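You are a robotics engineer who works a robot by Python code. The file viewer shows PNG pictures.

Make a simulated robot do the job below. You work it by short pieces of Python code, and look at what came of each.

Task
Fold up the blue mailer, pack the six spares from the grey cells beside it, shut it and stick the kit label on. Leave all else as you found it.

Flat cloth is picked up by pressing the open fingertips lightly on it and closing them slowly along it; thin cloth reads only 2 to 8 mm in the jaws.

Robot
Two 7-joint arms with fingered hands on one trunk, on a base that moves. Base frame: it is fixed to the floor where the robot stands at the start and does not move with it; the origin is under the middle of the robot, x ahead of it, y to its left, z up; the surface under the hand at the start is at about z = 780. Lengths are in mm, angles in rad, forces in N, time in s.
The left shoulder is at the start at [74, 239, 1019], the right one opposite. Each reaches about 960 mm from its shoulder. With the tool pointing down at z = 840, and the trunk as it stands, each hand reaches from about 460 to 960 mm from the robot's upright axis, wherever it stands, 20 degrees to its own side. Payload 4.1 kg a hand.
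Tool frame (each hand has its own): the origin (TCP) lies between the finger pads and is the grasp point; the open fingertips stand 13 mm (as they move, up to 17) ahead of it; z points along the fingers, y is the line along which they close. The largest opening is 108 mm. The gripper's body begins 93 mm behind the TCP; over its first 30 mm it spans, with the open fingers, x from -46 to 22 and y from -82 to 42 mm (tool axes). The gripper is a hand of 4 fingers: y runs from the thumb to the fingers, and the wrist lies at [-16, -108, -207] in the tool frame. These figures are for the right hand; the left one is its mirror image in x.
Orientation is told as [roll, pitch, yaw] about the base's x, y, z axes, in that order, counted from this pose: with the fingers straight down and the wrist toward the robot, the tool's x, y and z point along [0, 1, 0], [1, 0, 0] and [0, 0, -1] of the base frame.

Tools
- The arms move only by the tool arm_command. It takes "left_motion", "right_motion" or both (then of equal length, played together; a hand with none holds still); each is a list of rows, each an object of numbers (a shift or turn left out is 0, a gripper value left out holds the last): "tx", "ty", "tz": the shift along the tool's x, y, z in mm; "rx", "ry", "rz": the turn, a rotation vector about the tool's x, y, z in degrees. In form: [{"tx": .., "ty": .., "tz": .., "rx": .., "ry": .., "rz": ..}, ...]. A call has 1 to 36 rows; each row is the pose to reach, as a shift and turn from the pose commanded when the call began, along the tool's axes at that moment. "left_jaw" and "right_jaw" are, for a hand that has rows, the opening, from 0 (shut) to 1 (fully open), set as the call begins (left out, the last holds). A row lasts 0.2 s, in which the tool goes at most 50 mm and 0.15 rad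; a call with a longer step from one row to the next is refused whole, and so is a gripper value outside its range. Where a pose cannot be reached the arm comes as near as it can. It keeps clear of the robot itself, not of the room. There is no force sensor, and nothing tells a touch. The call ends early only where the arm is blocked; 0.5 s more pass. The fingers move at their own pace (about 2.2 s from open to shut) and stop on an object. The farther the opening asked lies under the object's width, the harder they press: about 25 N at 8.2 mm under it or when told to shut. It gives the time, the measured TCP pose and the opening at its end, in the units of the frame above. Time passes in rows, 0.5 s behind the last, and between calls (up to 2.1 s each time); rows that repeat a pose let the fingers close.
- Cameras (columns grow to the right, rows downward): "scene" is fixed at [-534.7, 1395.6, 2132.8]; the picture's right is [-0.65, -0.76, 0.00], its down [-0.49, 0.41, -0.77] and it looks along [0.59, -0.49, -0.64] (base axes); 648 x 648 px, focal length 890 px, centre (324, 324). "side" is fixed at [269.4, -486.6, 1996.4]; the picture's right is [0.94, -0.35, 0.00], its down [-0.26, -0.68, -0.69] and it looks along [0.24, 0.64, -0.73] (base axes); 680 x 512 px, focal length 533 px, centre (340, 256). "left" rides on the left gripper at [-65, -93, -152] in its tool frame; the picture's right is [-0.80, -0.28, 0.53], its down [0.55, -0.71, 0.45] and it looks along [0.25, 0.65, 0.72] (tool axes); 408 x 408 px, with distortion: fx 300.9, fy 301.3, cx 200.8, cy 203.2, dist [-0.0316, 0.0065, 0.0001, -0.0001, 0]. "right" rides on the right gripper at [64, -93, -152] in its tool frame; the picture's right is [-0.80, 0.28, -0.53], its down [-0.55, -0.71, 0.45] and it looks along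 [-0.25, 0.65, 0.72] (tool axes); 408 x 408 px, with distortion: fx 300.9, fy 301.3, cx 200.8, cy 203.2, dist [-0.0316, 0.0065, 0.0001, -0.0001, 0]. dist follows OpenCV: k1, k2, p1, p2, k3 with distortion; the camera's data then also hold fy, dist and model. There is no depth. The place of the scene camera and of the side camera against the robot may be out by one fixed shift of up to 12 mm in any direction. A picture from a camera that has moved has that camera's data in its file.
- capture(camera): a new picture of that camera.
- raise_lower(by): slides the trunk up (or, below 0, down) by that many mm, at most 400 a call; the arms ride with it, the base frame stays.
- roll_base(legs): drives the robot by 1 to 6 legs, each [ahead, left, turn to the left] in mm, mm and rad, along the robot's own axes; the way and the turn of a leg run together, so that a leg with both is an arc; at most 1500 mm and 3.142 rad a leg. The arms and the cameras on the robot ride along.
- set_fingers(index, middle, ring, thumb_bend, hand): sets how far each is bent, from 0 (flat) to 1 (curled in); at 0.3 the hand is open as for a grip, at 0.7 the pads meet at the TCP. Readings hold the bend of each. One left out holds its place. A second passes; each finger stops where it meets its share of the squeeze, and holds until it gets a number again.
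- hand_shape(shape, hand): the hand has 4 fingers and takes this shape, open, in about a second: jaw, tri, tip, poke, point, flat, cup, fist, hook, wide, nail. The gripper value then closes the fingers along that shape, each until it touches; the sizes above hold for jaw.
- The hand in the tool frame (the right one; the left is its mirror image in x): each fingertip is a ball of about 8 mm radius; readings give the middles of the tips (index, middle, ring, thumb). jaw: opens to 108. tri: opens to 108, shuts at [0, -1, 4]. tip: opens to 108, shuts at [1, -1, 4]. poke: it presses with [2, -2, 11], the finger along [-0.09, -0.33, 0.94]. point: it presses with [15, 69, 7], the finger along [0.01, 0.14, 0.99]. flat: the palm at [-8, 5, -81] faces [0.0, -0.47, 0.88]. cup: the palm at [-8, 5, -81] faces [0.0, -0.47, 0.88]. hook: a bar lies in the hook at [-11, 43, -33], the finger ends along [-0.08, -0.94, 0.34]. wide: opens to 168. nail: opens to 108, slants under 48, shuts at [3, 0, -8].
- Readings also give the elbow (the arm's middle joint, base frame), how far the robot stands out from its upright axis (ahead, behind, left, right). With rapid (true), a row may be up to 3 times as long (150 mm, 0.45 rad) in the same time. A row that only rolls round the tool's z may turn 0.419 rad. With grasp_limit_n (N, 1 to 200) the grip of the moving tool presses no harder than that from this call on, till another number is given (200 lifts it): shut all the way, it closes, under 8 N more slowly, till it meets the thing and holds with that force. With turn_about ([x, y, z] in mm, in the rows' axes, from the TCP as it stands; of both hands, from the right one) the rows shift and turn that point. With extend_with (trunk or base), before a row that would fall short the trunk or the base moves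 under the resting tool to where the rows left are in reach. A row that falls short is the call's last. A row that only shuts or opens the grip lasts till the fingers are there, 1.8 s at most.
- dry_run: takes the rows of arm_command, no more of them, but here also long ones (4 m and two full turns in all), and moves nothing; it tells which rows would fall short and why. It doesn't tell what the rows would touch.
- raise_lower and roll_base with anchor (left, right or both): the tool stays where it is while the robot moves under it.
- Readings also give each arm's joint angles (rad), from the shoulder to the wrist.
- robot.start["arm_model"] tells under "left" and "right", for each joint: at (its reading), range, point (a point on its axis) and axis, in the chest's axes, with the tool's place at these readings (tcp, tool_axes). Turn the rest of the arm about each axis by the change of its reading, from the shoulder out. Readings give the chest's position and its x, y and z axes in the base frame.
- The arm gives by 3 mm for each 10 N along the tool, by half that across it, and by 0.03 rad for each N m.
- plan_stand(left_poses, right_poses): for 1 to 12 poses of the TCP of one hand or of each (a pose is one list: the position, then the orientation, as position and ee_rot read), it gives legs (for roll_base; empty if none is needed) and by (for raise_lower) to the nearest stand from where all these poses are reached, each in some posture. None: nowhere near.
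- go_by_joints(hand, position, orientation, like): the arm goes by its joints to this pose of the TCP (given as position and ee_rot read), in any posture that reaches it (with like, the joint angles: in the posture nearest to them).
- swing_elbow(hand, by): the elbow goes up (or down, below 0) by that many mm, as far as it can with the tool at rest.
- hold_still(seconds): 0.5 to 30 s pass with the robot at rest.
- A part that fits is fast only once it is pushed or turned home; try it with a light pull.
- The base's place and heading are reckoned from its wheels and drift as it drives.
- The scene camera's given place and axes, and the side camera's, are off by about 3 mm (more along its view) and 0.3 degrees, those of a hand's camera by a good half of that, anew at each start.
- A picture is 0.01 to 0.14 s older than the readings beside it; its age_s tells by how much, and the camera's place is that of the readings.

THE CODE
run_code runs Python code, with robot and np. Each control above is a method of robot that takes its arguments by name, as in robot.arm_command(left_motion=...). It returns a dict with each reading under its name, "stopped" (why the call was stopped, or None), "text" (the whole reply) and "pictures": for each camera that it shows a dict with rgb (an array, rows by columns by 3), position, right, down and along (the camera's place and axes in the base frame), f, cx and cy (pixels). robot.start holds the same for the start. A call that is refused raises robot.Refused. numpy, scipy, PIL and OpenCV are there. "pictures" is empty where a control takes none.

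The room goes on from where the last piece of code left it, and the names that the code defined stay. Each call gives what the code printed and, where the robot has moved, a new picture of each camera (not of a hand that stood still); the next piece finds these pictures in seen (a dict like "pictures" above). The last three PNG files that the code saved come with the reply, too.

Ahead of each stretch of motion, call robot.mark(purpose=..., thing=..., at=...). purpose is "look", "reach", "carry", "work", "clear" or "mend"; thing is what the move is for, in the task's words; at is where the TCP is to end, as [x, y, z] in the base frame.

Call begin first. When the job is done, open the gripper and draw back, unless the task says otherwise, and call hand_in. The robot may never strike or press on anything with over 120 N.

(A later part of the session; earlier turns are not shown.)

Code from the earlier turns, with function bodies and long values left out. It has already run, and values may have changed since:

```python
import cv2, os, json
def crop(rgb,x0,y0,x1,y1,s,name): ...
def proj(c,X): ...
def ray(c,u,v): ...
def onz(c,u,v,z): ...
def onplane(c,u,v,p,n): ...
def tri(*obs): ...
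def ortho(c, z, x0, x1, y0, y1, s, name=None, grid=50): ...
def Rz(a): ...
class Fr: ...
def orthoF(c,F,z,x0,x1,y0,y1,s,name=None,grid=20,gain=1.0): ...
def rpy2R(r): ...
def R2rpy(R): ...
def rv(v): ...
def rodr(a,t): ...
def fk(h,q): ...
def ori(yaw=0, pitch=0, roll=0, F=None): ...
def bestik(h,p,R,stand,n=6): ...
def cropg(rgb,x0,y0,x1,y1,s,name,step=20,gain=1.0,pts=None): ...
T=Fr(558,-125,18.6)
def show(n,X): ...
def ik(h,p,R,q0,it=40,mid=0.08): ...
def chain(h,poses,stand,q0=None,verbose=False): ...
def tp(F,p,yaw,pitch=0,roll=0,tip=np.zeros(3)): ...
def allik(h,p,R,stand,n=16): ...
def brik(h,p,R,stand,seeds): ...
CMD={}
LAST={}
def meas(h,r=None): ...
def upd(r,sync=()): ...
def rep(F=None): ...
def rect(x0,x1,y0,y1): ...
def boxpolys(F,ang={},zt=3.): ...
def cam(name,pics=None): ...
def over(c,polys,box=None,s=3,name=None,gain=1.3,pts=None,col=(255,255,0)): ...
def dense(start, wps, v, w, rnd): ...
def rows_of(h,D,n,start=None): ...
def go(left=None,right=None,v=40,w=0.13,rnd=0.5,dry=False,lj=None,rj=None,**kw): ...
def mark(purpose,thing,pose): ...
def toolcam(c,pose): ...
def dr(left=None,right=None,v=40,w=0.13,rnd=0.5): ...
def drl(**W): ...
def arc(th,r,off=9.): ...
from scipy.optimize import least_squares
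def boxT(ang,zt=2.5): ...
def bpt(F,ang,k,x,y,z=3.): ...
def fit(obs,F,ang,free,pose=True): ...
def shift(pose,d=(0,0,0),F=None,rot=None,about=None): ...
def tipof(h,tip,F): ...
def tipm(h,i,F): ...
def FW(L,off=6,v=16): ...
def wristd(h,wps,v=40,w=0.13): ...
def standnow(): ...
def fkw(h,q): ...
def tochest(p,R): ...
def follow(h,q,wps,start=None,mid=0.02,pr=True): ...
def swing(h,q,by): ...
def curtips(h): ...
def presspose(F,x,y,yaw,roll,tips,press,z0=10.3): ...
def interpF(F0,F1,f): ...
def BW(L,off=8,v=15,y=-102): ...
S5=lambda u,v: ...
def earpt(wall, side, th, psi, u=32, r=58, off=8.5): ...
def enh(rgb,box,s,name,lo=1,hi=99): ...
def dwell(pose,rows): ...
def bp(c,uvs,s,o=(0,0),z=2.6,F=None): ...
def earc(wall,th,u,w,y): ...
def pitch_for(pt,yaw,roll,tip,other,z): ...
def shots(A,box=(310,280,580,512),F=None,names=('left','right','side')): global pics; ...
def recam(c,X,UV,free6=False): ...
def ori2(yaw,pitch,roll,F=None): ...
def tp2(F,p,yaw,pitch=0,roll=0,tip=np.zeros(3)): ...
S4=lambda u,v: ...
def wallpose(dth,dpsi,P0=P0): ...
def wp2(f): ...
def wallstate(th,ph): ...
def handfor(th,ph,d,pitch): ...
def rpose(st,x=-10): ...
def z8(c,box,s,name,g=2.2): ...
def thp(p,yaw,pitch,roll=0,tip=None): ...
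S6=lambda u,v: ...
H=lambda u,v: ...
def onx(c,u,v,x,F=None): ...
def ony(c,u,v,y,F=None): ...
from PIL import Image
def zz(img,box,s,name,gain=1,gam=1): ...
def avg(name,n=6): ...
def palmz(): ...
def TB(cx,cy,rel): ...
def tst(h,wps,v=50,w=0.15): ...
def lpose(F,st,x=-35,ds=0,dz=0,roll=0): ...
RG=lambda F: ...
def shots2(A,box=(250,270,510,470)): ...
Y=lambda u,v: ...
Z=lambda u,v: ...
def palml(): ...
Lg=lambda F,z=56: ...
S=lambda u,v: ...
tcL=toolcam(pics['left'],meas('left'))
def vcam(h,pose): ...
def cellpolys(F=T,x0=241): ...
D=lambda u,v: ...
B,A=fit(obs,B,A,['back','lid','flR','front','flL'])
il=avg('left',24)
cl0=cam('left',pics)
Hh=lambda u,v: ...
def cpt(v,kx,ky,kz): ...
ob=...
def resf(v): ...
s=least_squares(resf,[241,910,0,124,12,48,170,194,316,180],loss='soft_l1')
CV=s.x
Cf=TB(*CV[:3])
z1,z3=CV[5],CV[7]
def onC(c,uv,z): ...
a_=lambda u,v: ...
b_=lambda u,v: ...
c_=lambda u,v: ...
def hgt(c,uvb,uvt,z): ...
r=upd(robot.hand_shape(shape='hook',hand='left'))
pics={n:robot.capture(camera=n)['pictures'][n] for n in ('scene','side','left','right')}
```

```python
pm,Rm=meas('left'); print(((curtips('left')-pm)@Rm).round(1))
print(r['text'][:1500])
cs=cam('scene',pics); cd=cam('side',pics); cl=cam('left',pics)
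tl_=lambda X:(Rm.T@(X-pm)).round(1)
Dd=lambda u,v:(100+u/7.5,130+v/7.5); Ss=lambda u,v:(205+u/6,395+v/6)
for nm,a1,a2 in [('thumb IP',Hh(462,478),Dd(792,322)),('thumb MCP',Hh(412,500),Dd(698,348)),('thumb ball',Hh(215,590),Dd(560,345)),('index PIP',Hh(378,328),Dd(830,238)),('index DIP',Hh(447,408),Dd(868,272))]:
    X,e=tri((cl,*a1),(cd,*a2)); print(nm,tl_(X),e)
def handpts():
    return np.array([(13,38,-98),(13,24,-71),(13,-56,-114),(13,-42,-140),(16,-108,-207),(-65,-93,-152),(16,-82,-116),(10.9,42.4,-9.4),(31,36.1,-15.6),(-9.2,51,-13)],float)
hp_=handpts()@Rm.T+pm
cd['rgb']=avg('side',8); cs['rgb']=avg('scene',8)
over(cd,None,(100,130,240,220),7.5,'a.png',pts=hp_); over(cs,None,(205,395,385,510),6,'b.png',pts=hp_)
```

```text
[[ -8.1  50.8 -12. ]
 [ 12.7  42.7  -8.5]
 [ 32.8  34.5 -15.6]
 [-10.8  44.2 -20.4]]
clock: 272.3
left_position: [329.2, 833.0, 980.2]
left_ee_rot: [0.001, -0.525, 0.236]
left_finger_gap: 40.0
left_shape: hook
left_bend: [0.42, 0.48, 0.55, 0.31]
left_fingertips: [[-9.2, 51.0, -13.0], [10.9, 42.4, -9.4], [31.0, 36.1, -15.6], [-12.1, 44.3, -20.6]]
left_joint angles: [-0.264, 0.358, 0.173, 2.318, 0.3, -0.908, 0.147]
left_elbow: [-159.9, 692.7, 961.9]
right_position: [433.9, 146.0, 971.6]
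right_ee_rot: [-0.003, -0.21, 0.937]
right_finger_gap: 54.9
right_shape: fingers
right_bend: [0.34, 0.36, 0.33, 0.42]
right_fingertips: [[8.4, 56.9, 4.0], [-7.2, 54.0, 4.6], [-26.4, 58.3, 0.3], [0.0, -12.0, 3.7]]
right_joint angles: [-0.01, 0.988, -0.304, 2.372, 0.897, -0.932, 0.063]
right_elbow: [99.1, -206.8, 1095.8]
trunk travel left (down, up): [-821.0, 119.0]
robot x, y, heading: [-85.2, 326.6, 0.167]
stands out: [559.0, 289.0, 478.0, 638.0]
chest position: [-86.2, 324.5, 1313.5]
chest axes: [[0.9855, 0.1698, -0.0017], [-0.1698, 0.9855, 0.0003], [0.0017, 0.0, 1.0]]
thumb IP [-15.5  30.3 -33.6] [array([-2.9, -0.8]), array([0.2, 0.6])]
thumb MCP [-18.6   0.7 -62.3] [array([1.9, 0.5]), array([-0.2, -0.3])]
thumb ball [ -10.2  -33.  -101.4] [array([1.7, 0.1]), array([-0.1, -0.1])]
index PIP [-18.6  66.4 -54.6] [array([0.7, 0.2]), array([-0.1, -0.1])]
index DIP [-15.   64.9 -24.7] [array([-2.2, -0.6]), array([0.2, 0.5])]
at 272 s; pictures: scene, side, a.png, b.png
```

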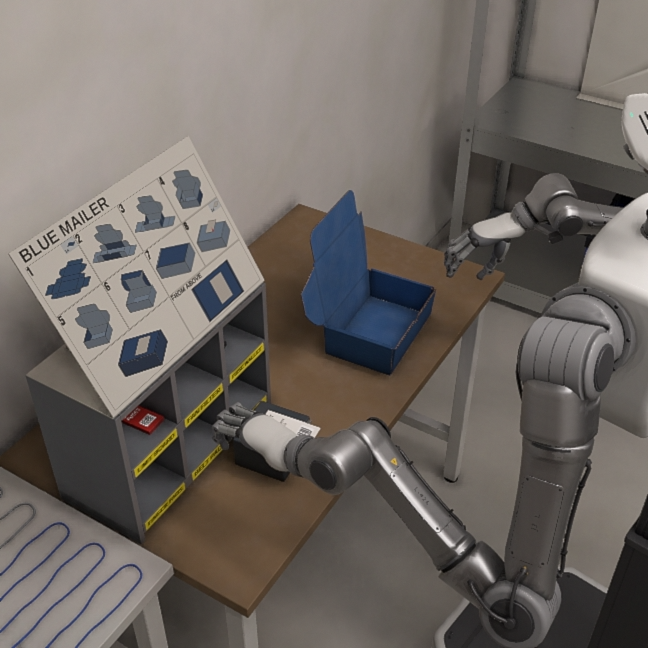

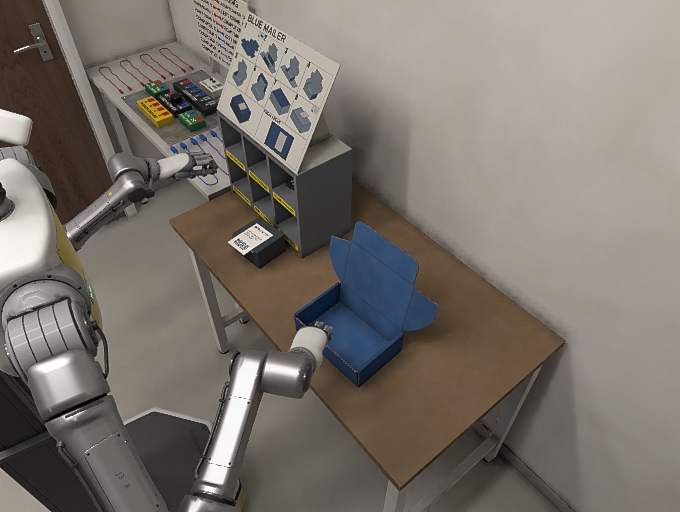

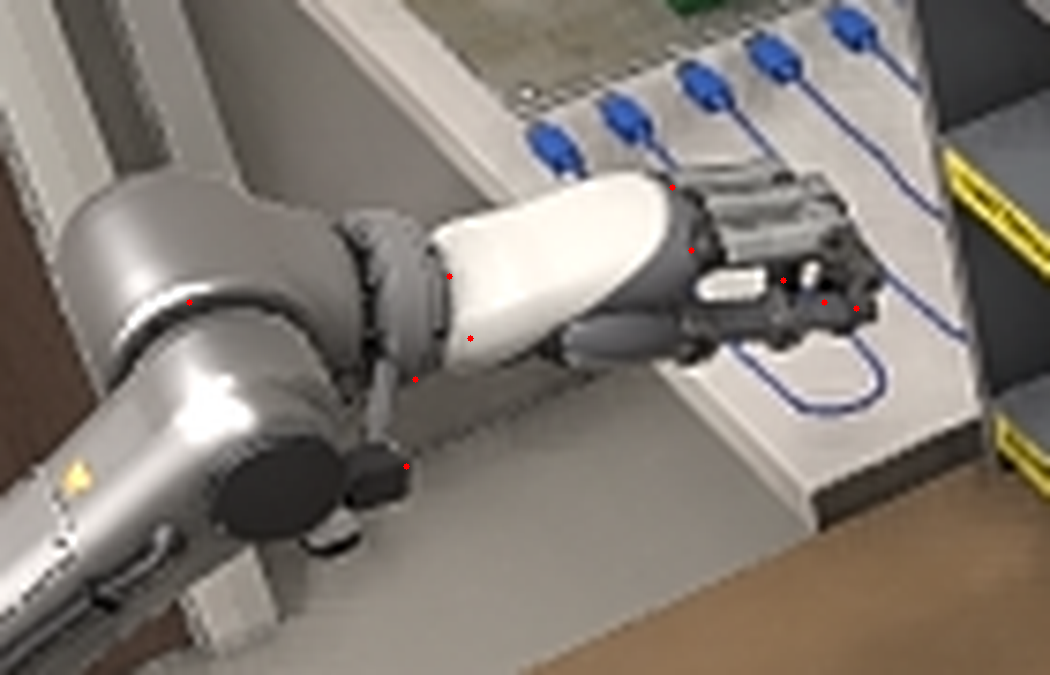

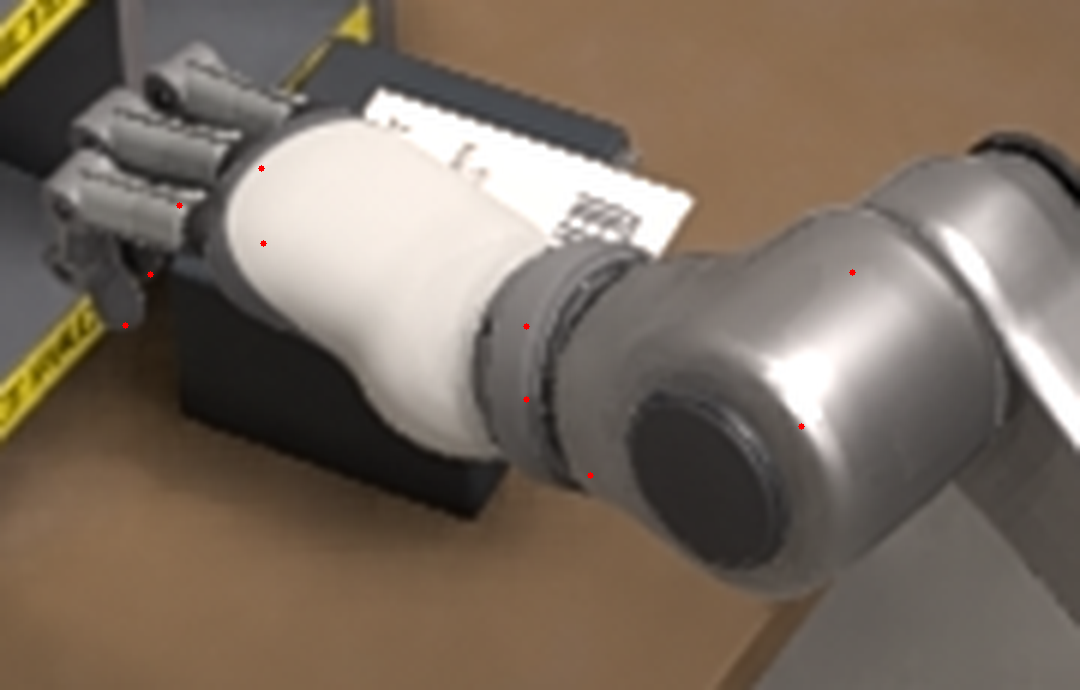

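```python
cs=cam('scene',pics); cs['rgb']=avg('scene',16)
def cellmodel():
    out={}
    for i,yc in enumerate((136.9,0,-136.9)):
        for j,(za,zb) in enumerate(((47,165.3),(193,312.9))):
            out[f'c{i}{j}']=Cf.w(np.array([(0,yc-62.7,za),(0,yc+62.7,za),(0,yc+62.7,zb),(0,yc-62.7,zb)],float))
            out[f'f{i}{j}']=Cf.w(np.array([(0,yc-62.7,za),(0,yc+62.7,za),(191,yc+62.7,za),(191,yc-62.7,za)],float))
    return out
S=lambda u,v:np.array((100+u/4.5,290+v/4.5))
e=[S(*uv)-proj(cs,Cf.w(X)) for X,uv in [((0,199.6,193),(150,812)),((0,74.2,193),(345,610)),((0,-62.7,193),(550,408)),((0,74.2,47),(383,855)),((0,-199.6,193),(738,222))]]
print(np.round(e,1)); e=np.mean(e,0)
def scn_(img=None):
    c=cam('scene',pics); c['cx']=c['cx']+e0[0]; c['cy']=c['cy']+e0[1]
    if img is not None: c['rgb']=img
    return c
e0=e.copy(); c=scn_(cs['rgb'])
over(c,cellmodel(),(105,385,195,485),11,'a.png',gain=1.6)
print([onC(c,S(*p),193+9) for p in [(100,580),(222,632),(287,568),(178,520)]],[onC(c,S(*p),193) for p in [(225,648),(292,582)]])
```

```text
[[ 2.4 -3.2]
 [-1.1 -1.9]
 [-1.4 -1.5]
 [-0.8 -1. ]
 [-0.9 -2.2]]
[array([ 87.7, 119.3, 202. ]), array([ 28.3, 115.7, 202. ]), array([ 28.8,  75.4, 202. ]), array([ 83.3,  77.5, 202. ])] [array([ 28.2, 115.7, 193. ]), array([ 28.6,  74.1, 193. ])]
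at 272 s; pictures: a.png
```

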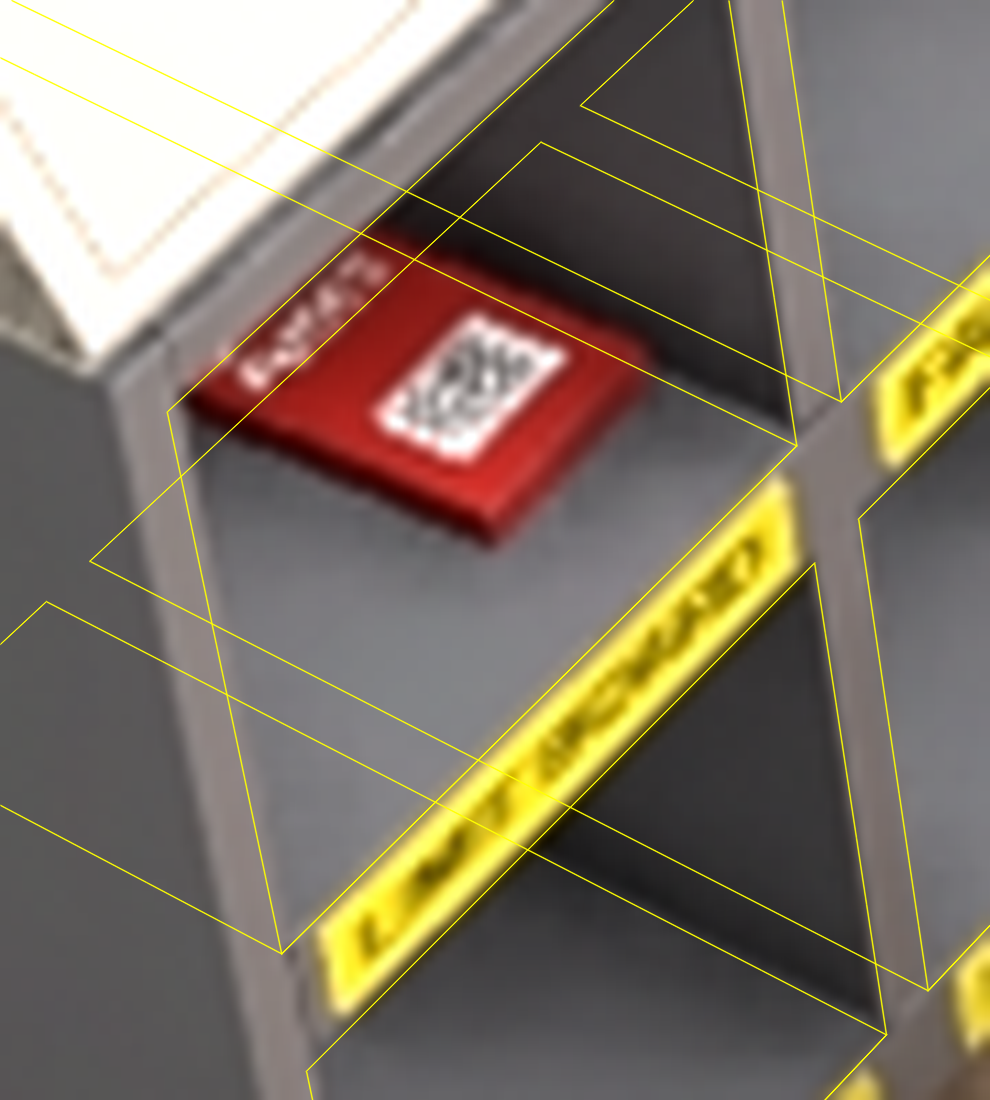

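```python
def sph_body():
    s=[('mcp',x,26,-85,15) for x in (-8,12,33)]
    s+=[('palm',x,y,z,16) for x in (-9,13,35) for y,z in ((16,-93),(-12,-108),(-38,-122))]
    s+=[('ring',16,-58,-148,35),('hous',16,-85,-180,42),('wrist',16,-108,-207,46),('cam',-69,-103,-163,23),('brk',-35,-85,-160,12),('tball',-8,-33,-101,17)]
    return s
HOOK=sph_body()+[('idx',-8.5,51,-12.5,8),('mid',12,42.5,-9,8),('rng',32,35,-15.6,8),('tht',-11.5,44,-20.5,8),('pip',-11,66,-54,11),('pip',11,68,-52,11),('pip',32,64,-55,11),('dip',-10,65,-25,10),('dip',12,60,-22,10),('dip',32,54,-27,10),('thm',-11,-16,-82,17),('thm',-13,1,-62,14),('thi',-12,30,-34,10)]
def JAW(o):
    g=54*o+8; s=sph_body()
    for nm,x,dz in (('idx',-9,0),('mid',10,0),('rng',28,-4)):
        s+=[(nm,x,g,4+dz,8),('dip',x,g+10-6*o,-15+dz,10),('pip',x,30+37*o,-34-8*o+dz,11)]
    s+=[('tht',-1+8*o,-g-1,3,8),('thi',-2+6*o,-g-11+8*o,-17,10),('thm',-4,-36-18*o,-50,14),('thm',-6,-38-9*o,-76,17)]
    return s
def boxes():
    b={}
    for nm,y in (('wLL',205.3),('wLM',68.45),('wMR',-68.45),('wRR',-205.3)): b[nm]=(Cf,(0,y-5.75,0),(200,y+5.75,325))
    b['f0']=(Cf,(0,-211,0),(200,211,47)); b['f1']=(Cf,(0,-211,165.3),(200,211,193)); b['top']=(Cf,(0,-211,312.9),(200,211,330)); b['back']=(Cf,(191,-211,0),(200,211,325))
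    b['disp']=(DF,(-55,-59,0),(55,59,76)); b['label']=(DF,(-85,-40,75),(30,40,80)); b['table']=(T,(0,0,-25),(613,1120,0))
    b['bF']=(B,(-88,-123,0),(-78,123,82)); b['bB']=(B,(78,-123,0),(88,123,82)); b['bL']=(B,(-82,111,0),(82,124,83)); b['bR']=(B,(-82,-124,0),(82,-111,83)); b['lid']=(B,(84,-180,80),(125,180,310))
    return b
DF=TB(156,808,7.5)
def clr(pose,model,n=5,skip=()):
    p,R=pose; C_=np.array([s[1:4] for s in model],float)@R.T+p; rr=np.array([s[4] for s in model]); out=[]
    for k,(F_,lo,hi) in boxes().items():
        if k in skip: continue
        L=F_.l(C_); dd=np.maximum(np.maximum(np.array(lo)-L,L-np.array(hi)),0); ins=np.minimum(L-np.array(lo),np.array(hi)-L).min(1)
        d=np.where(ins>0,-ins,np.linalg.norm(dd,axis=1))-rr; i=d.argmin(); out.append((round(float(d[i]),1),k,model[i][0]))
    return sorted(out)[:n]
def clrpath(h,wps,model,n=5,start=None,skip=()):
    D=dense(start or CMD[h],wps,40,0.13,0.5); _,ps=rows_of(h,D,max(4,int(D[2]*2)),start); best={}
    for P in ps:
        for d,k,nm in clr(P,model,20,skip):
            if k not in best or d<best[k][0]: best[k]=(d,k,nm)
    return sorted(best.values())[:n]
IM=np.array([1.8,46.8,-10.8]); MR=np.array([22,38.8,-12.3]); MI=np.array([12,42.5,-9.])
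def tipz(pose): return Cf.l(np.array([s[1:4] for s in HOOK[-13:-9]])@pose[1].T+pose[0]).round(1).tolist()
for nm,P in [('TL',tp2(Cf,(66,104,193+8+8),0,35,-20,IM)),('TM',tp2(Cf,(146,-26,193+12+8),0,36,-20,IM)),('TMh',tp2(Cf,(146,-26,193+12+8+8),0,36,-20,IM)),('TR',tp2(Cf,(75,-113,193+9+8),0,35,0,MR)),
    ('BL',tp2(Cf,(120,120,47+10+8),0,33,-20,IM)),('BM',tp2(Cf,(134,-13,47+13+8),0,32,0,MR)),('BMh',tp2(Cf,(134,-13,47+13+8+7),0,32,0,MR)),('BMe',tp2(Cf,(12,25,47+13+8),0,32,0,MR)),('BR',tp2(Cf,(125,-135,47+10+8),0,28,0,MR)),('BRe',tp2(Cf,(12,-150,47+10+8),0,22,0,MR))]:
    print(nm,tipz(P),clr(P,HOOK),'\n   ',drl(left=[P])[:200],wristd('left',[P])[-1])
```

```text
TL [[68.5, 95.6, 216.1], [63.5, 112.2, 201.8], [53.6, 131.4, 196.0], [58.1, 93.7, 219.5]] [(-5.0, 'f1', 'rng'), (7.3, 'wLM', 'thm'), (31.8, 'wLL', 'palm'), (37.9, 'top', 'palm'), (108.2, 'back', 'dip')] 
    every row is in reach 541
TM [[148.4, -34.4, 220.1], [143.6, -17.8, 205.8], [133.6, 1.3, 199.8], [138.0, -36.4, 223.4]] [(-1.2, 'f1', 'rng'), (13.8, 'wMR', 'thm'), (24.9, 'wLM', 'palm'), (26.5, 'top', 'ring'), (28.6, 'back', 'dip')] 
    every row is in reach 575
TMh [[148.4, -34.4, 228.1], [143.6, -17.8, 213.8], [133.6, 1.3, 207.8], [138.0, -36.4, 231.4]] [(6.8, 'f1', 'rng'), (13.8, 'wMR', 'thm'), (19.0, 'top', 'ring'), (24.9, 'wLM', 'palm'), (28.6, 'back', 'dip')] 
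    every row is in reach 572
TR [[84.9, -143.5, 217.2], [79.9, -123.0, 209.4], [70.0, -103.0, 210.5], [74.6, -146.5, 219.7]] [(8.4, 'f1', 'mid'), (9.8, 'wMR', 'palm'), (33.9, 'top', 'palm'), (37.5, 'wRR', 'thm'), (91.8, 'back', 'dip')] 
    every row is in reach 513
BL [[122.6, 111.6, 72.0], [117.4, 128.3, 57.9], [107.5, 147.6, 52.4], [112.4, 109.8, 75.8]] [(-2.6, 'f0', 'rng'), (14.5, 'wLL', 'palm'), (24.0, 'wLM', 'thm'), (31.2, 'f1', 'ring'), (44.4, 'table', 'rng')] 
    every row is in reach 666
BM [[144.2, -43.5, 74.6], [138.9, -23.0, 67.2], [129.0, -3.0, 68.8], [134.1, -46.5, 77.7]] [(-0.3, 'wMR', 'thm'), (4.0, 'f1', 'ring'), (12.2, 'f0', 'mid'), (17.7, 'label', 'cam'), (21.7, 'disp', 'cam')] 
    every row is in reach 635
BMh [[144.2, -43.5, 81.6], [138.9, -23.0, 74.2], [129.0, -3.0, 75.8], [134.1, -46.5, 84.7]] [(-1.8, 'f1', 'ring'), (-0.3, 'wMR', 'thm'), (19.2, 'f0', 'mid'), (24.7, 'label', 'cam'), (28.7, 'disp', 'cam')] 
    every row is in reach 631
BMe [[22.2, -5.5, 74.6], [16.9, 15.0, 67.2], [7.0, 35.0, 68.8], [12.1, -8.5, 77.7]] [(12.2, 'f0', 'mid'), (16.7, 'wLM', 'pip'), (17.8, 'disp', 'thm'), (21.0, 'label', 'cam'), (36.5, 'f1', 'pip')] 
    every row is in reach 547
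BR [[135.7, -165.5, 70.9], [129.8, -145.0, 63.8], [120.1, -125.0, 66.1], [125.7, -168.5, 74.7]] [(0.5, 'f1', 'ring'), (8.8, 'f0', 'mid'), (14.5, 'wRR', 'thm'), (28.4, 'disp', 'ring'), (29.5, 'label', 'ring')] 
    every row is in reach 630
BRe [[23.2, -180.5, 69.8], [16.7, -160.0, 63.3], [7.2, -140.0, 66.6], [13.7, -183.5, 74.6]] [(5.6, 'wRR', 'pip'), (8.3, 'f0', 'mid'), (20.5, 'disp', 'thm'), (31.4, 'f1', 'mcp'), (33.5, 'label', 'thm')] 
    every row is in reach 540
at 272 s; pictures: scene, side
```

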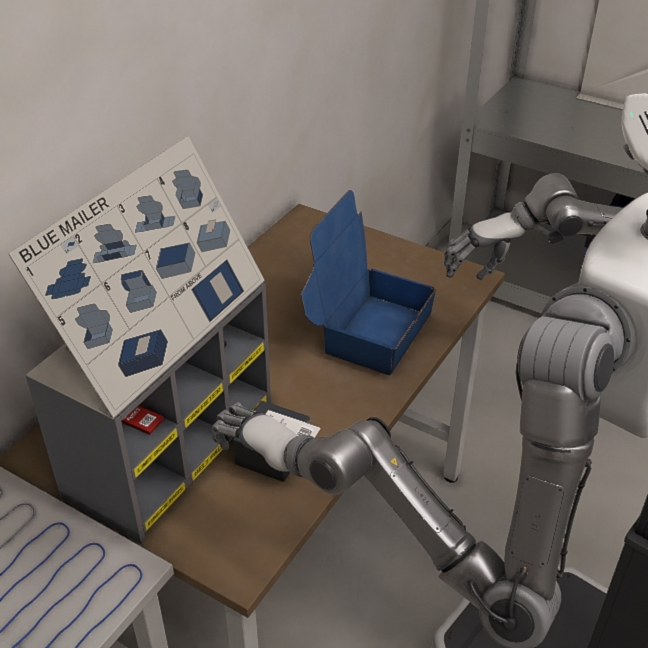

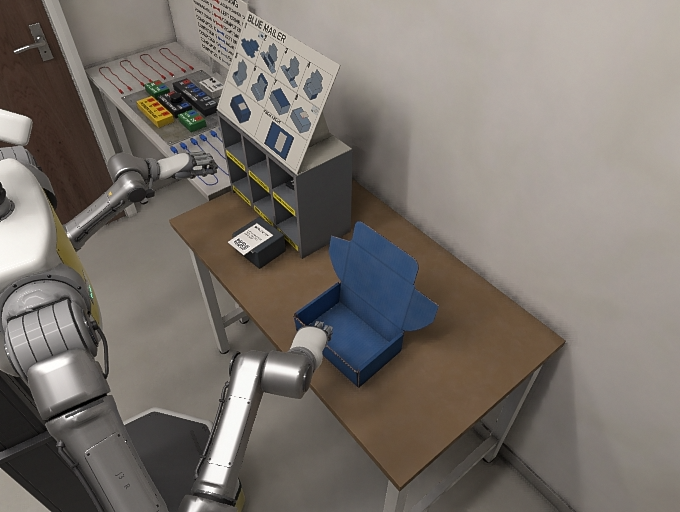

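```python
hk=lambda x,y,z,yaw=0,ph=35,roll=0,tip=MI: tp2(Cf,(x,y,z),yaw,ph,roll,tip)
wl=[hk(-35,114,193+8+8+14,-10,35),(*hk(66,110,193+8+8+8,-12,35),28)]
print(clrpath('left',wl,HOOK),dr(left=wl))
mark('reach','spare: red packet, top-left cell',wl[-1])
r=go(left=wl)
rep(Cf)
def look(h='left',n=8,polys=None,name='a.png',gain=2.0,gam=0.75,box=None,s=2.5,pts=None):
    c=dict(robot.capture(camera=h)['pictures'][h]); c['rgb']=avg(h,n)
    d=dict(c); d['rgb']=np.clip((np.clip(c['rgb']*gain,0,255)/255)**gam*255,0,255)
    over(d,polys,box,s,name,gain=1.0,pts=pts); return c
def itempoly(x,y,z,lx,ly,a=0):
    q=np.array([(-1,-1),(1,-1),(1,1),(-1,1)])*[lx/2,ly/2]; c_,s_=np.cos(np.radians(a)),np.sin(np.radians(a))
    return Cf.w(np.c_[x+q[:,0]*c_-q[:,1]*s_,y+q[:,0]*s_+q[:,1]*c_,np.full(4,z)])
c=look(polys={**cellmodel(),'it':itempoly(60,99.5,201,64,41)})
over(scn_(avg('scene',8)),None,(105,370,255,500),7,'b.png',gain=1.6)
```

```text
[(2.4, 'wLM', 'dip'), (16.0, 'f1', 'mid'), (26.1, 'top', 'palm'), (36.5, 'wLL', 'palm'), (108.3, 'back', 'dip')] n=9 every row is in reach
t 274.6 stopped None base [-85.2, 326.6, 0.167] chest z 1314.7
left tcp [ 33.  103.4 185.3] err [-1.5 -1.1  0. ] [-0.1  0.1  0.2] gap 39.8 bend [0.43, 0.51, 0.58, 0.75] 
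   tips [[64.7, 87.4, 225.2], [60.8, 109.3, 217.6], [56.5, 130.1, 218.3], [54.5, 86.5, 227.6]] 
   q [0.106, 0.581, 0.11, 1.745, 0.635, -0.623, -0.04]
right tcp [-268.8 -616.2  191.7] err [-1.   2.2  2.4] [-0.1 -0.1 -0. ] gap 54.9 bend [0.34, 0.36, 0.33, 0.42] 
   tips [[-227.6, -576.6, 199.6], [-220.8, -590.8, 198.5], [-207.0, -604.6, 203.6], [-277.7, -622.5, 185.6]] 
   q [-0.012, 0.988, -0.304, 2.374, 0.895, -0.93, 0.063]
at 275 s; pictures: scene, left, side, a.png, b.png
```

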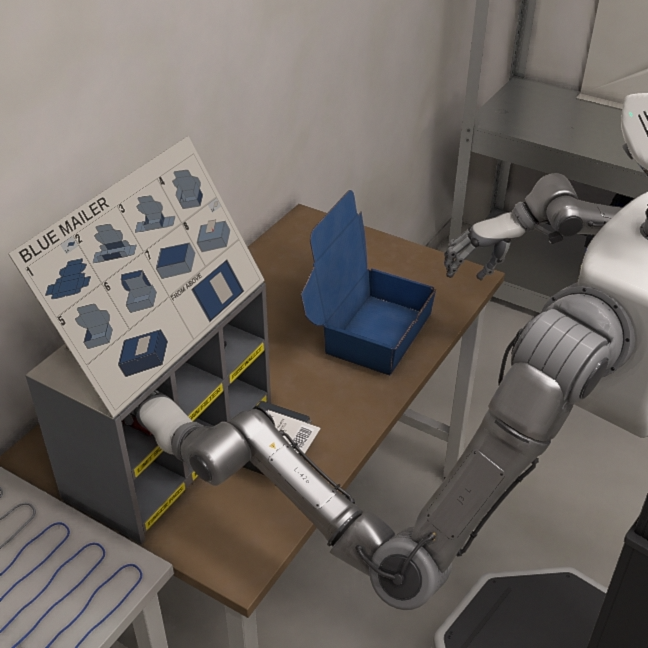

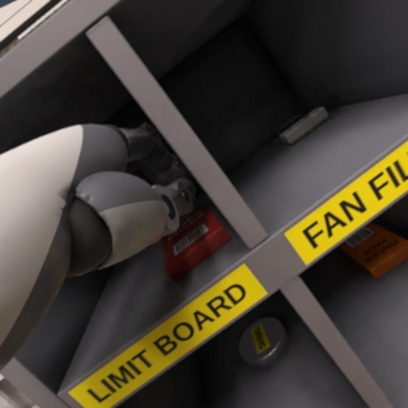

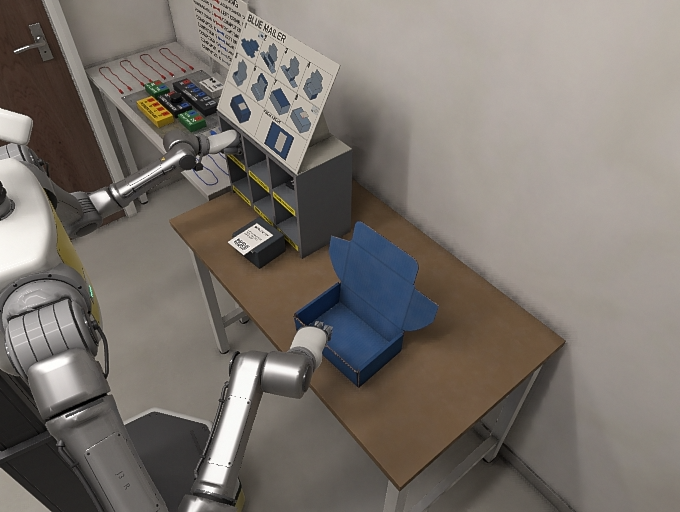

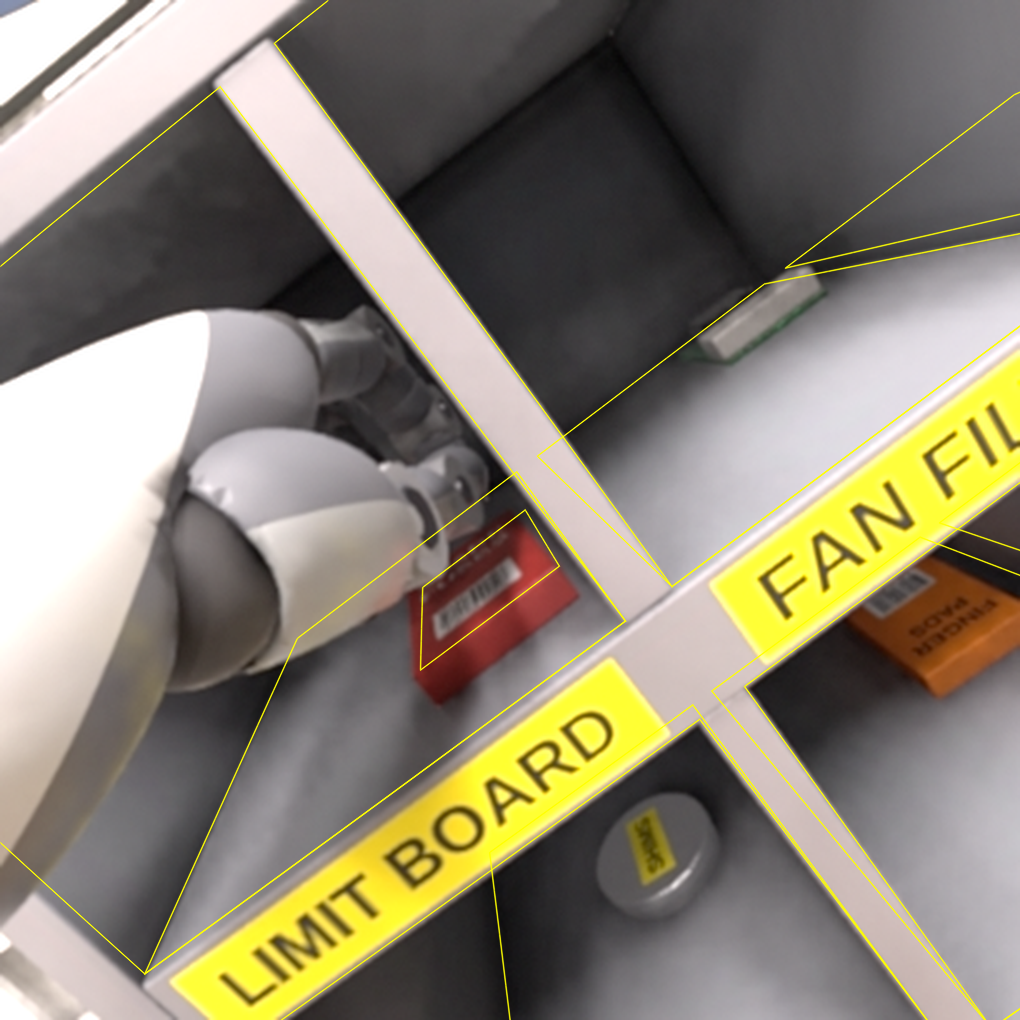

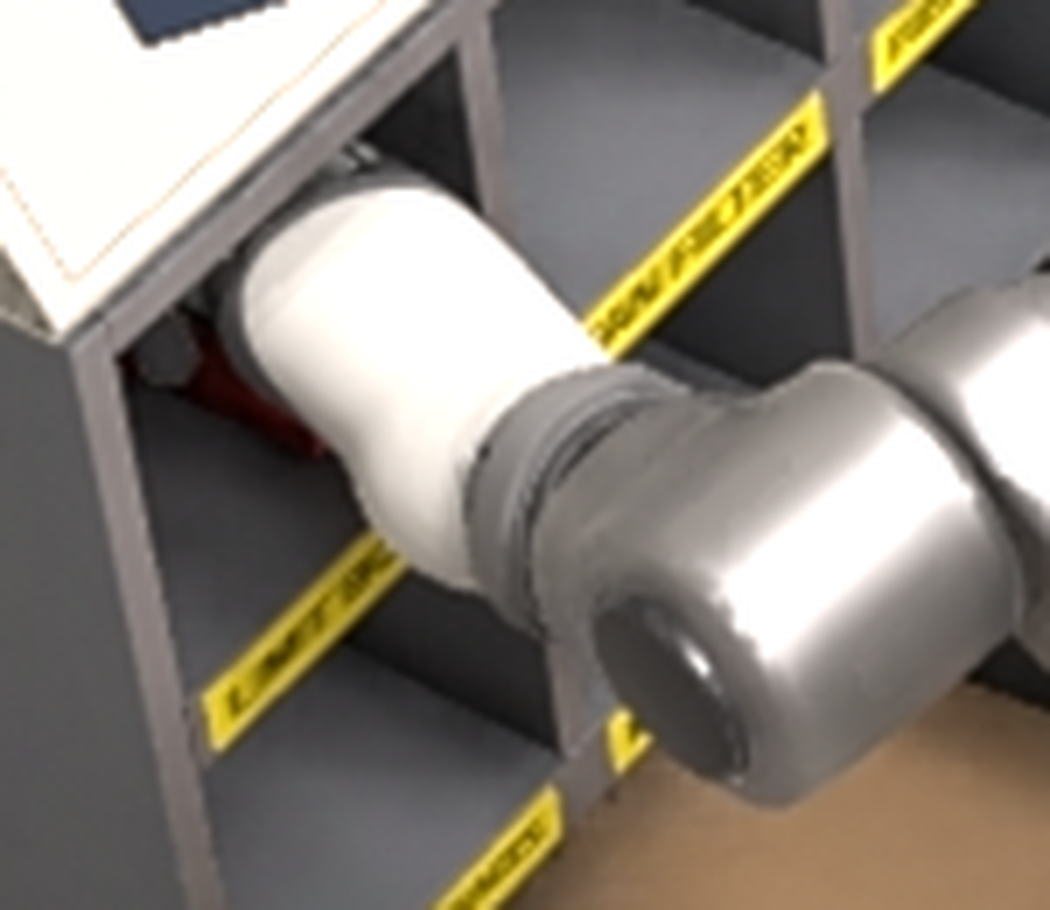

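```python
c1=c; c1['rgb']=avg('left',20)
zz(c1['rgb'],(150,190,250,295),10,'a.png',gain=3.5,gam=0.7); zz(c1['rgb'],(260,90,345,160),12,'b.png',gain=4.5,gam=0.7)
print('floor edge',onC(c1,Hh(627,622),193),onC(c1,Hh(143,983),193),onC(c1,Hh(674,588),193))
print('red',[onC(c1,Hh(*p),193) for p in [(440,706),(578,596)]],hgt(c1,Hh(440,706),Hh(414,674),193),[onC(c1,Hh(*p),201) for p in [(414,674),(556,566),(515,513),(410,598)]])
for nm,p0,p1 in [('pcb L',a_(150,722),Hh(730,364)),('pcb R',a_(340,580),Hh(828,294)),('pcb top L',a_(105,665),Hh(705,343)),('orange',b_(215,773),Hh(941,698)),('tin label',c_(372,405),Hh(651,846))]:
    X,e=tri((cl0,*p0),(c1,*p1)); print(nm,Cf.l(X).round(1),e)
print('tin',[onC(c1,Hh(*p),58) for p in [(597,868),(632,812),(683,793),(713,822),(690,872),(635,900)]])
print(LAST['r']['left_fingertips'])
```

```text
floor edge [ -1.  74. 193.] [ -3.3 198.4 193. ] [ -1.4  62.6 193. ]
red [array([ 22.1, 120.4, 193. ]), array([ 25.8,  79.7, 193. ])] 10.0 [array([ 28.1, 121.8, 201. ]), array([ 29.1,  79.6, 201. ]), array([ 96.1,  82.3, 201. ]), array([ 90. , 124.9, 201. ])]
pcb L [113.   -6.3 192.8] [array([-0.1, -0.2]), array([0.2, 0.4])]
pcb R [111.3 -46.4 192.5] [array([0. , 0.1]), array([-0.1, -0.1])]
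pcb top L [122.5  -6.1 202.9] [array([0.3, 0.4]), array([-0.4, -0.6])]
orange [98.9 -0.6 46.3] [array([ 0.1, -0.3]), array([-0.1,  0.5])]
tin label [110.9 119.6  58.9] [array([-0. ,  0.1]), array([ 0. , -0.1])]
tin [array([120. , 143.9,  58. ]), array([135.8, 121.4,  58. ]), array([126.5,  98.7,  58. ]), array([102.8,  94.3,  58. ]), array([ 88.9, 110.7,  58. ]), array([ 93.4, 133.8,  58. ])]
[[-9.2, 51.0, -13.0], [11.4, 39.9, -11.6], [30.9, 33.3, -17.1], [-12.2, 44.4, -20.6]]
at 275 s; pictures: a.png, b.png
```

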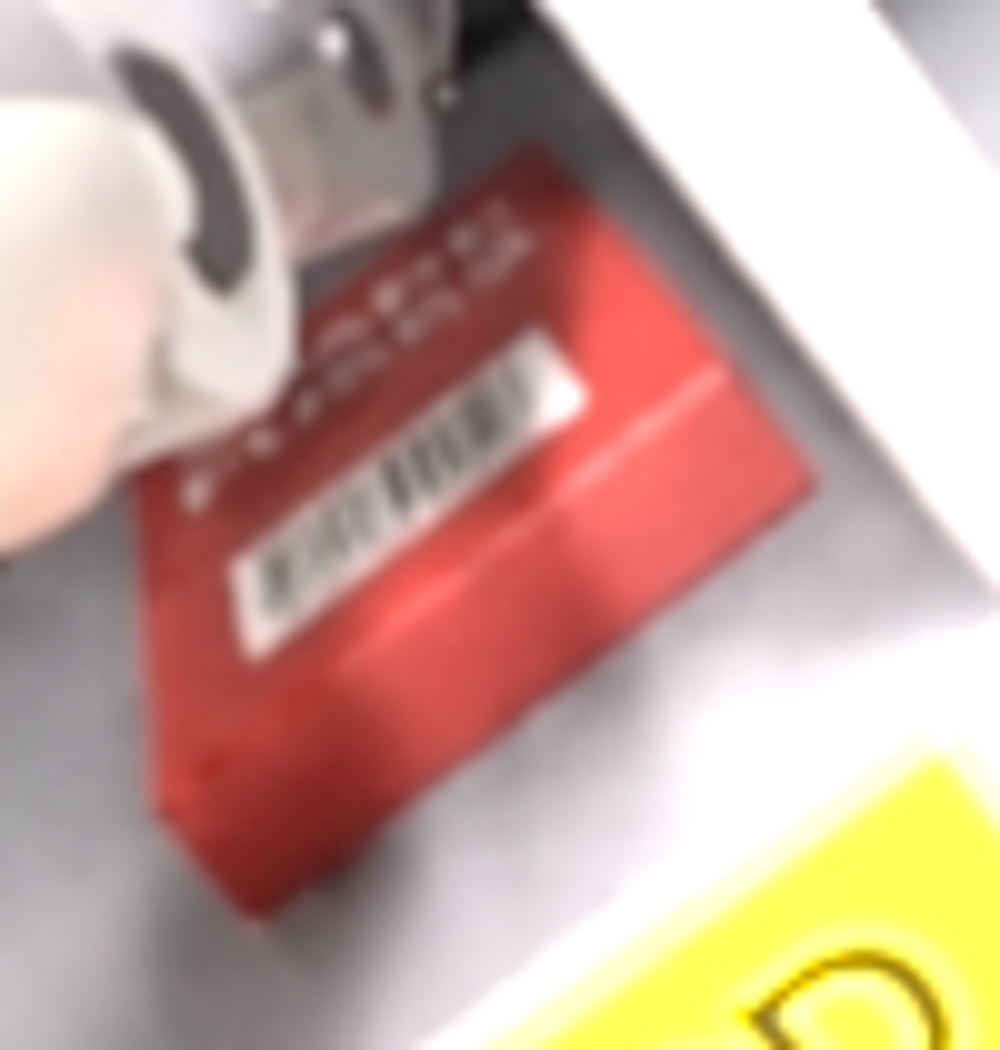

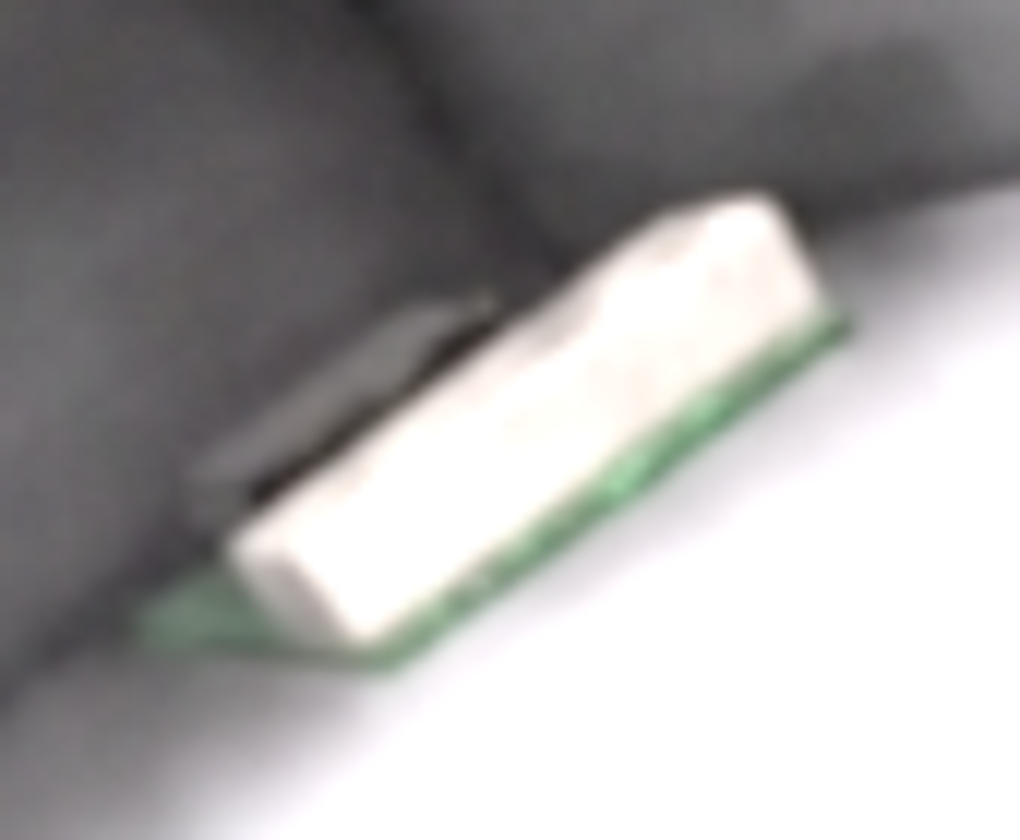

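```python
MI=np.array([11.4,39.9,-11.6])
hk=lambda x,y,z,yaw=0,ph=35,roll=0,tip=None: tp2(Cf,(x,y,z),yaw,ph,roll,MI if tip is None else tip)
wl=[(*hk(65,110,207.5,-12,35),6),(*hk(60,111,207.5,-12,35),6),(*hk(17,118,207.5,-12,35),12)]
mark('work','spare: draw the red packet to the shelf edge',wl[-1])
r=go(left=wl,rnd=0.35)
rep(Cf); print(r['left_fingertips'])
c=look(polys={**cellmodel(),'it':itempoly(7,110,203,60,42)})
over(scn_(avg('scene',8)),None,(105,370,255,500),7,'b.png',gain=1.6)
```

```text
t 277.4 stopped None base [-85.2, 326.6, 0.167] chest z 1314.7
left tcp [-12.5 110.9 176.5] err [-1.6 -1.4  1.4] [-0.1  0.1  0.2] gap 39.8 bend [0.43, 0.52, 0.58, 0.75] 
   tips [[19.3, 94.9, 216.4], [15.4, 116.7, 208.8], [11.0, 137.6, 209.5], [9.1, 94.0, 218.8]] 
   q [-0.017, 0.583, 0.134, 1.852, 0.642, -0.604, -0.031]
right tcp [-268.3 -616.1  191.7] err [-0.5  2.3  2.4] [-0.1 -0.1 -0. ] gap 54.9 bend [0.34, 0.36, 0.33, 0.42] 
   tips [[-227.2, -576.5, 199.6], [-220.3, -590.8, 198.5], [-206.5, -604.5, 203.6], [-277.2, -622.5, 185.6]] 
   q [-0.012, 0.986, -0.304, 2.372, 0.895, -0.93, 0.063]
[[-9.2, 51.0, -13.0], [11.4, 39.9, -11.6], [30.9, 33.3, -17.1], [-12.2, 44.4, -20.6]]
at 277 s; pictures: scene, left, side, a.png, b.png
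```

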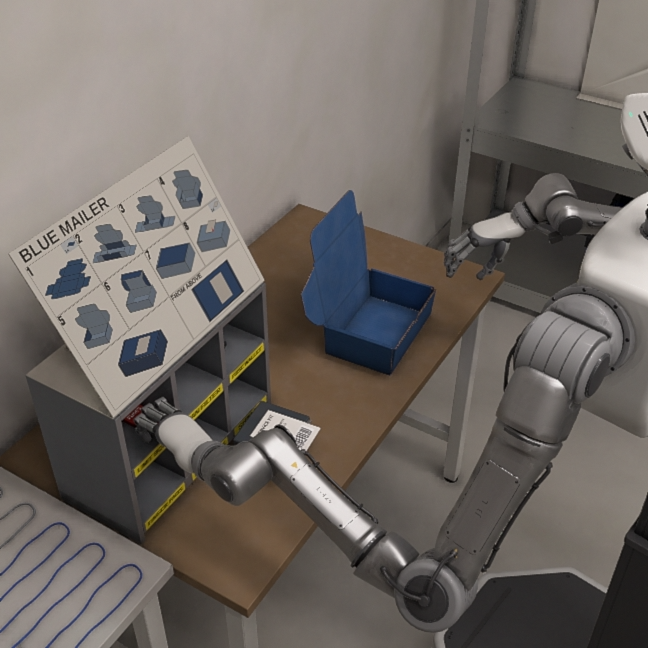

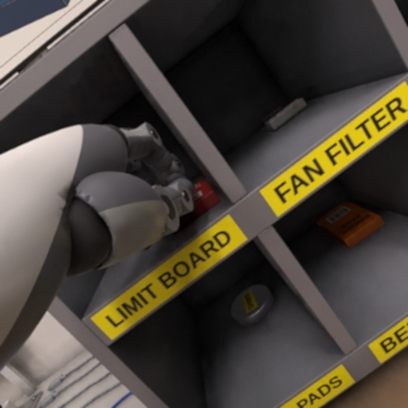

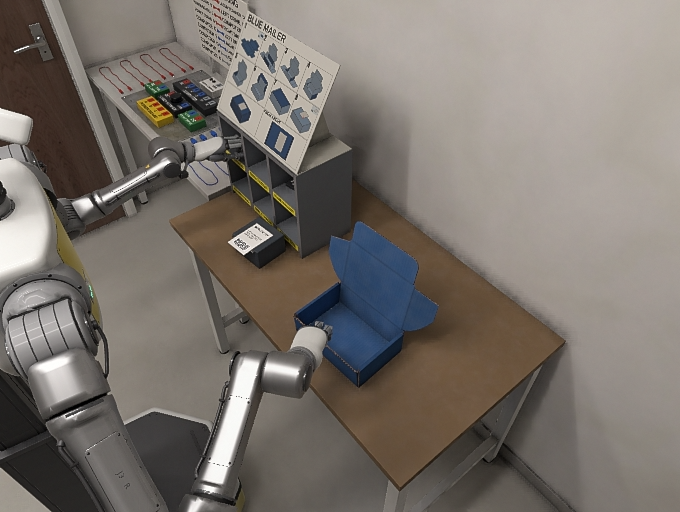

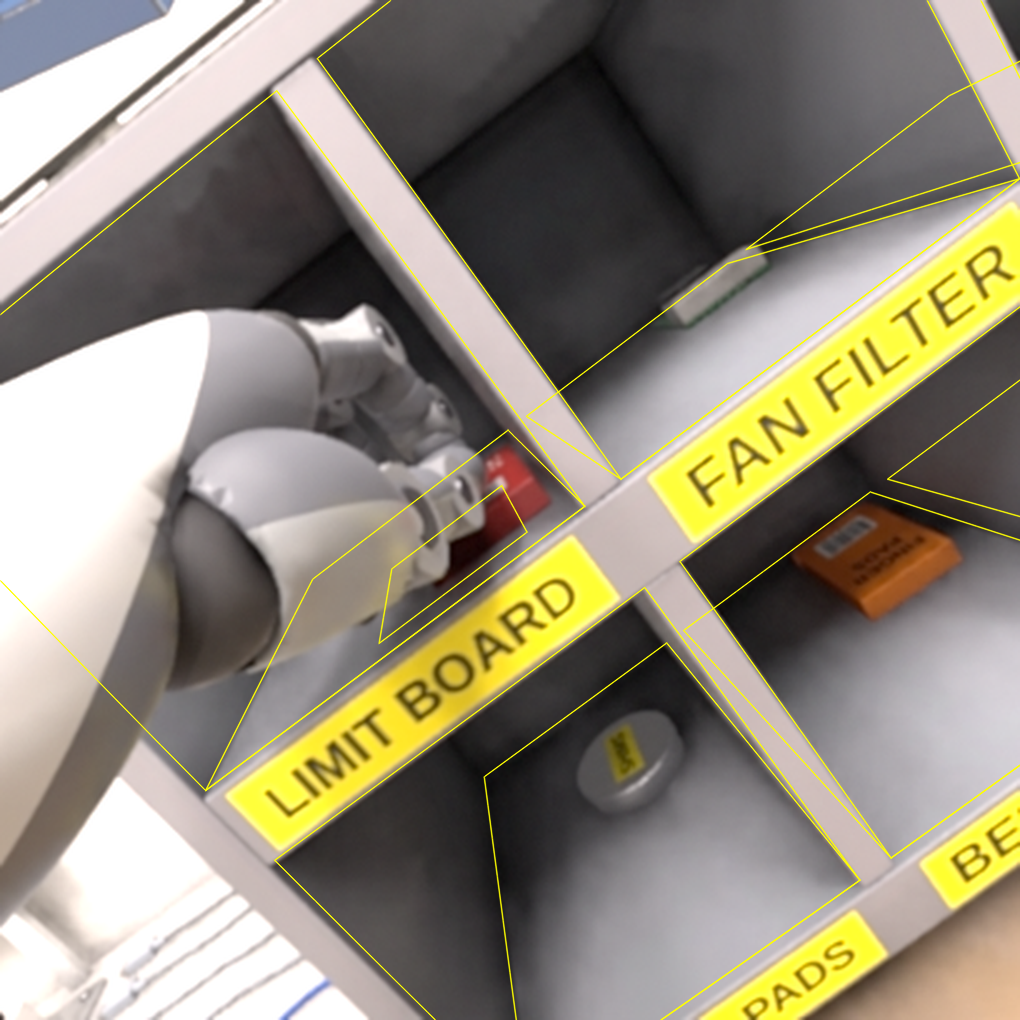

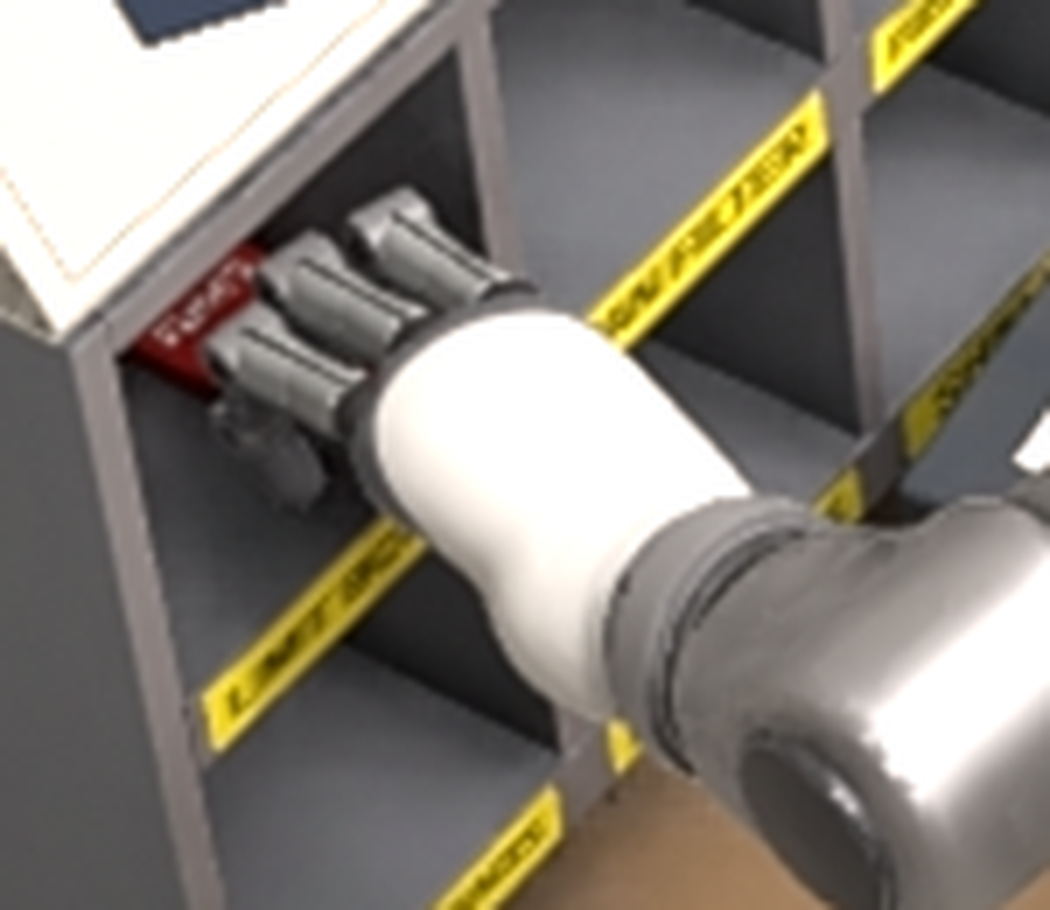

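```python
tp_=T.w(np.array([[111.5,970.3,208.0],[113.1,987.7,208.9],[112.5,1006.3,211.8],[70.5,984.5,185.0]]))
d=dict(cl0); d['rgb']=np.clip((np.clip(cl0['rgb']*2,0,255)/255)**0.75*255,0,255)
im=over(d,None,(150,180,260,340),7,None,gain=1.0,pts=tp_)
for X in tp_:
    uv=(proj(cl0,X)-(150,180))*7; rr=8/np.linalg.norm(X-cl0['position'])*301*7; cv2.circle(im,tuple(uv.astype(int)),int(rr),(255,255,0),1)
Image.fromarray(im).save('a.png')
c2=c; print(onC(c2,Hh(551,503),193),onC(c1,Hh(578,596),193))
X,e=tri((c1,*Hh(578,596)),(c2,*Hh(551,503))); print(Cf.l(X),e)
X,e=tri((c1,*Hh(515,513)),(c2,*Hh(505,445))); print(Cf.l(X),e)
print({k:np.round(tcL[k],3) for k in ('position','right','down','along')})
# the hand as the side camera sees it now
pm,Rm=meas('left'); tips=np.array(LAST['r']['left_fingertips'])@Rm.T+pm
cd=cam('side',{'side':robot.capture(camera='side')['pictures']['side']}); cd['rgb']=avg('side',12)
over(cd,cellmodel(),(195,115,275,185),13,'b.png',pts=tips)
over(scn_(avg('scene',8)),cellmodel(),(105,380,205,480),10,'c.png',gain=2,pts=tips)
```

```text
[ 22.6  80.4 193. ] [ 25.8  79.7 193. ]
[ 33.23745794  80.14854523 190.15964579] [array([-0.3,  0.1]), array([ 0.2, -0. ])]
[ 71.44396575  80.9954987  206.77244269] [array([ 0.5, -0.1]), array([-0.5,  0.1])]
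{'position': array([ -63.129,  -91.586, -150.358]), 'right': array([-0.797, -0.283,  0.533]), 'down': array([ 0.549, -0.706,  0.447]), 'along': array([0.25 , 0.65 , 0.718])}
at 277 s; pictures: a.png, b.png, c.png
```

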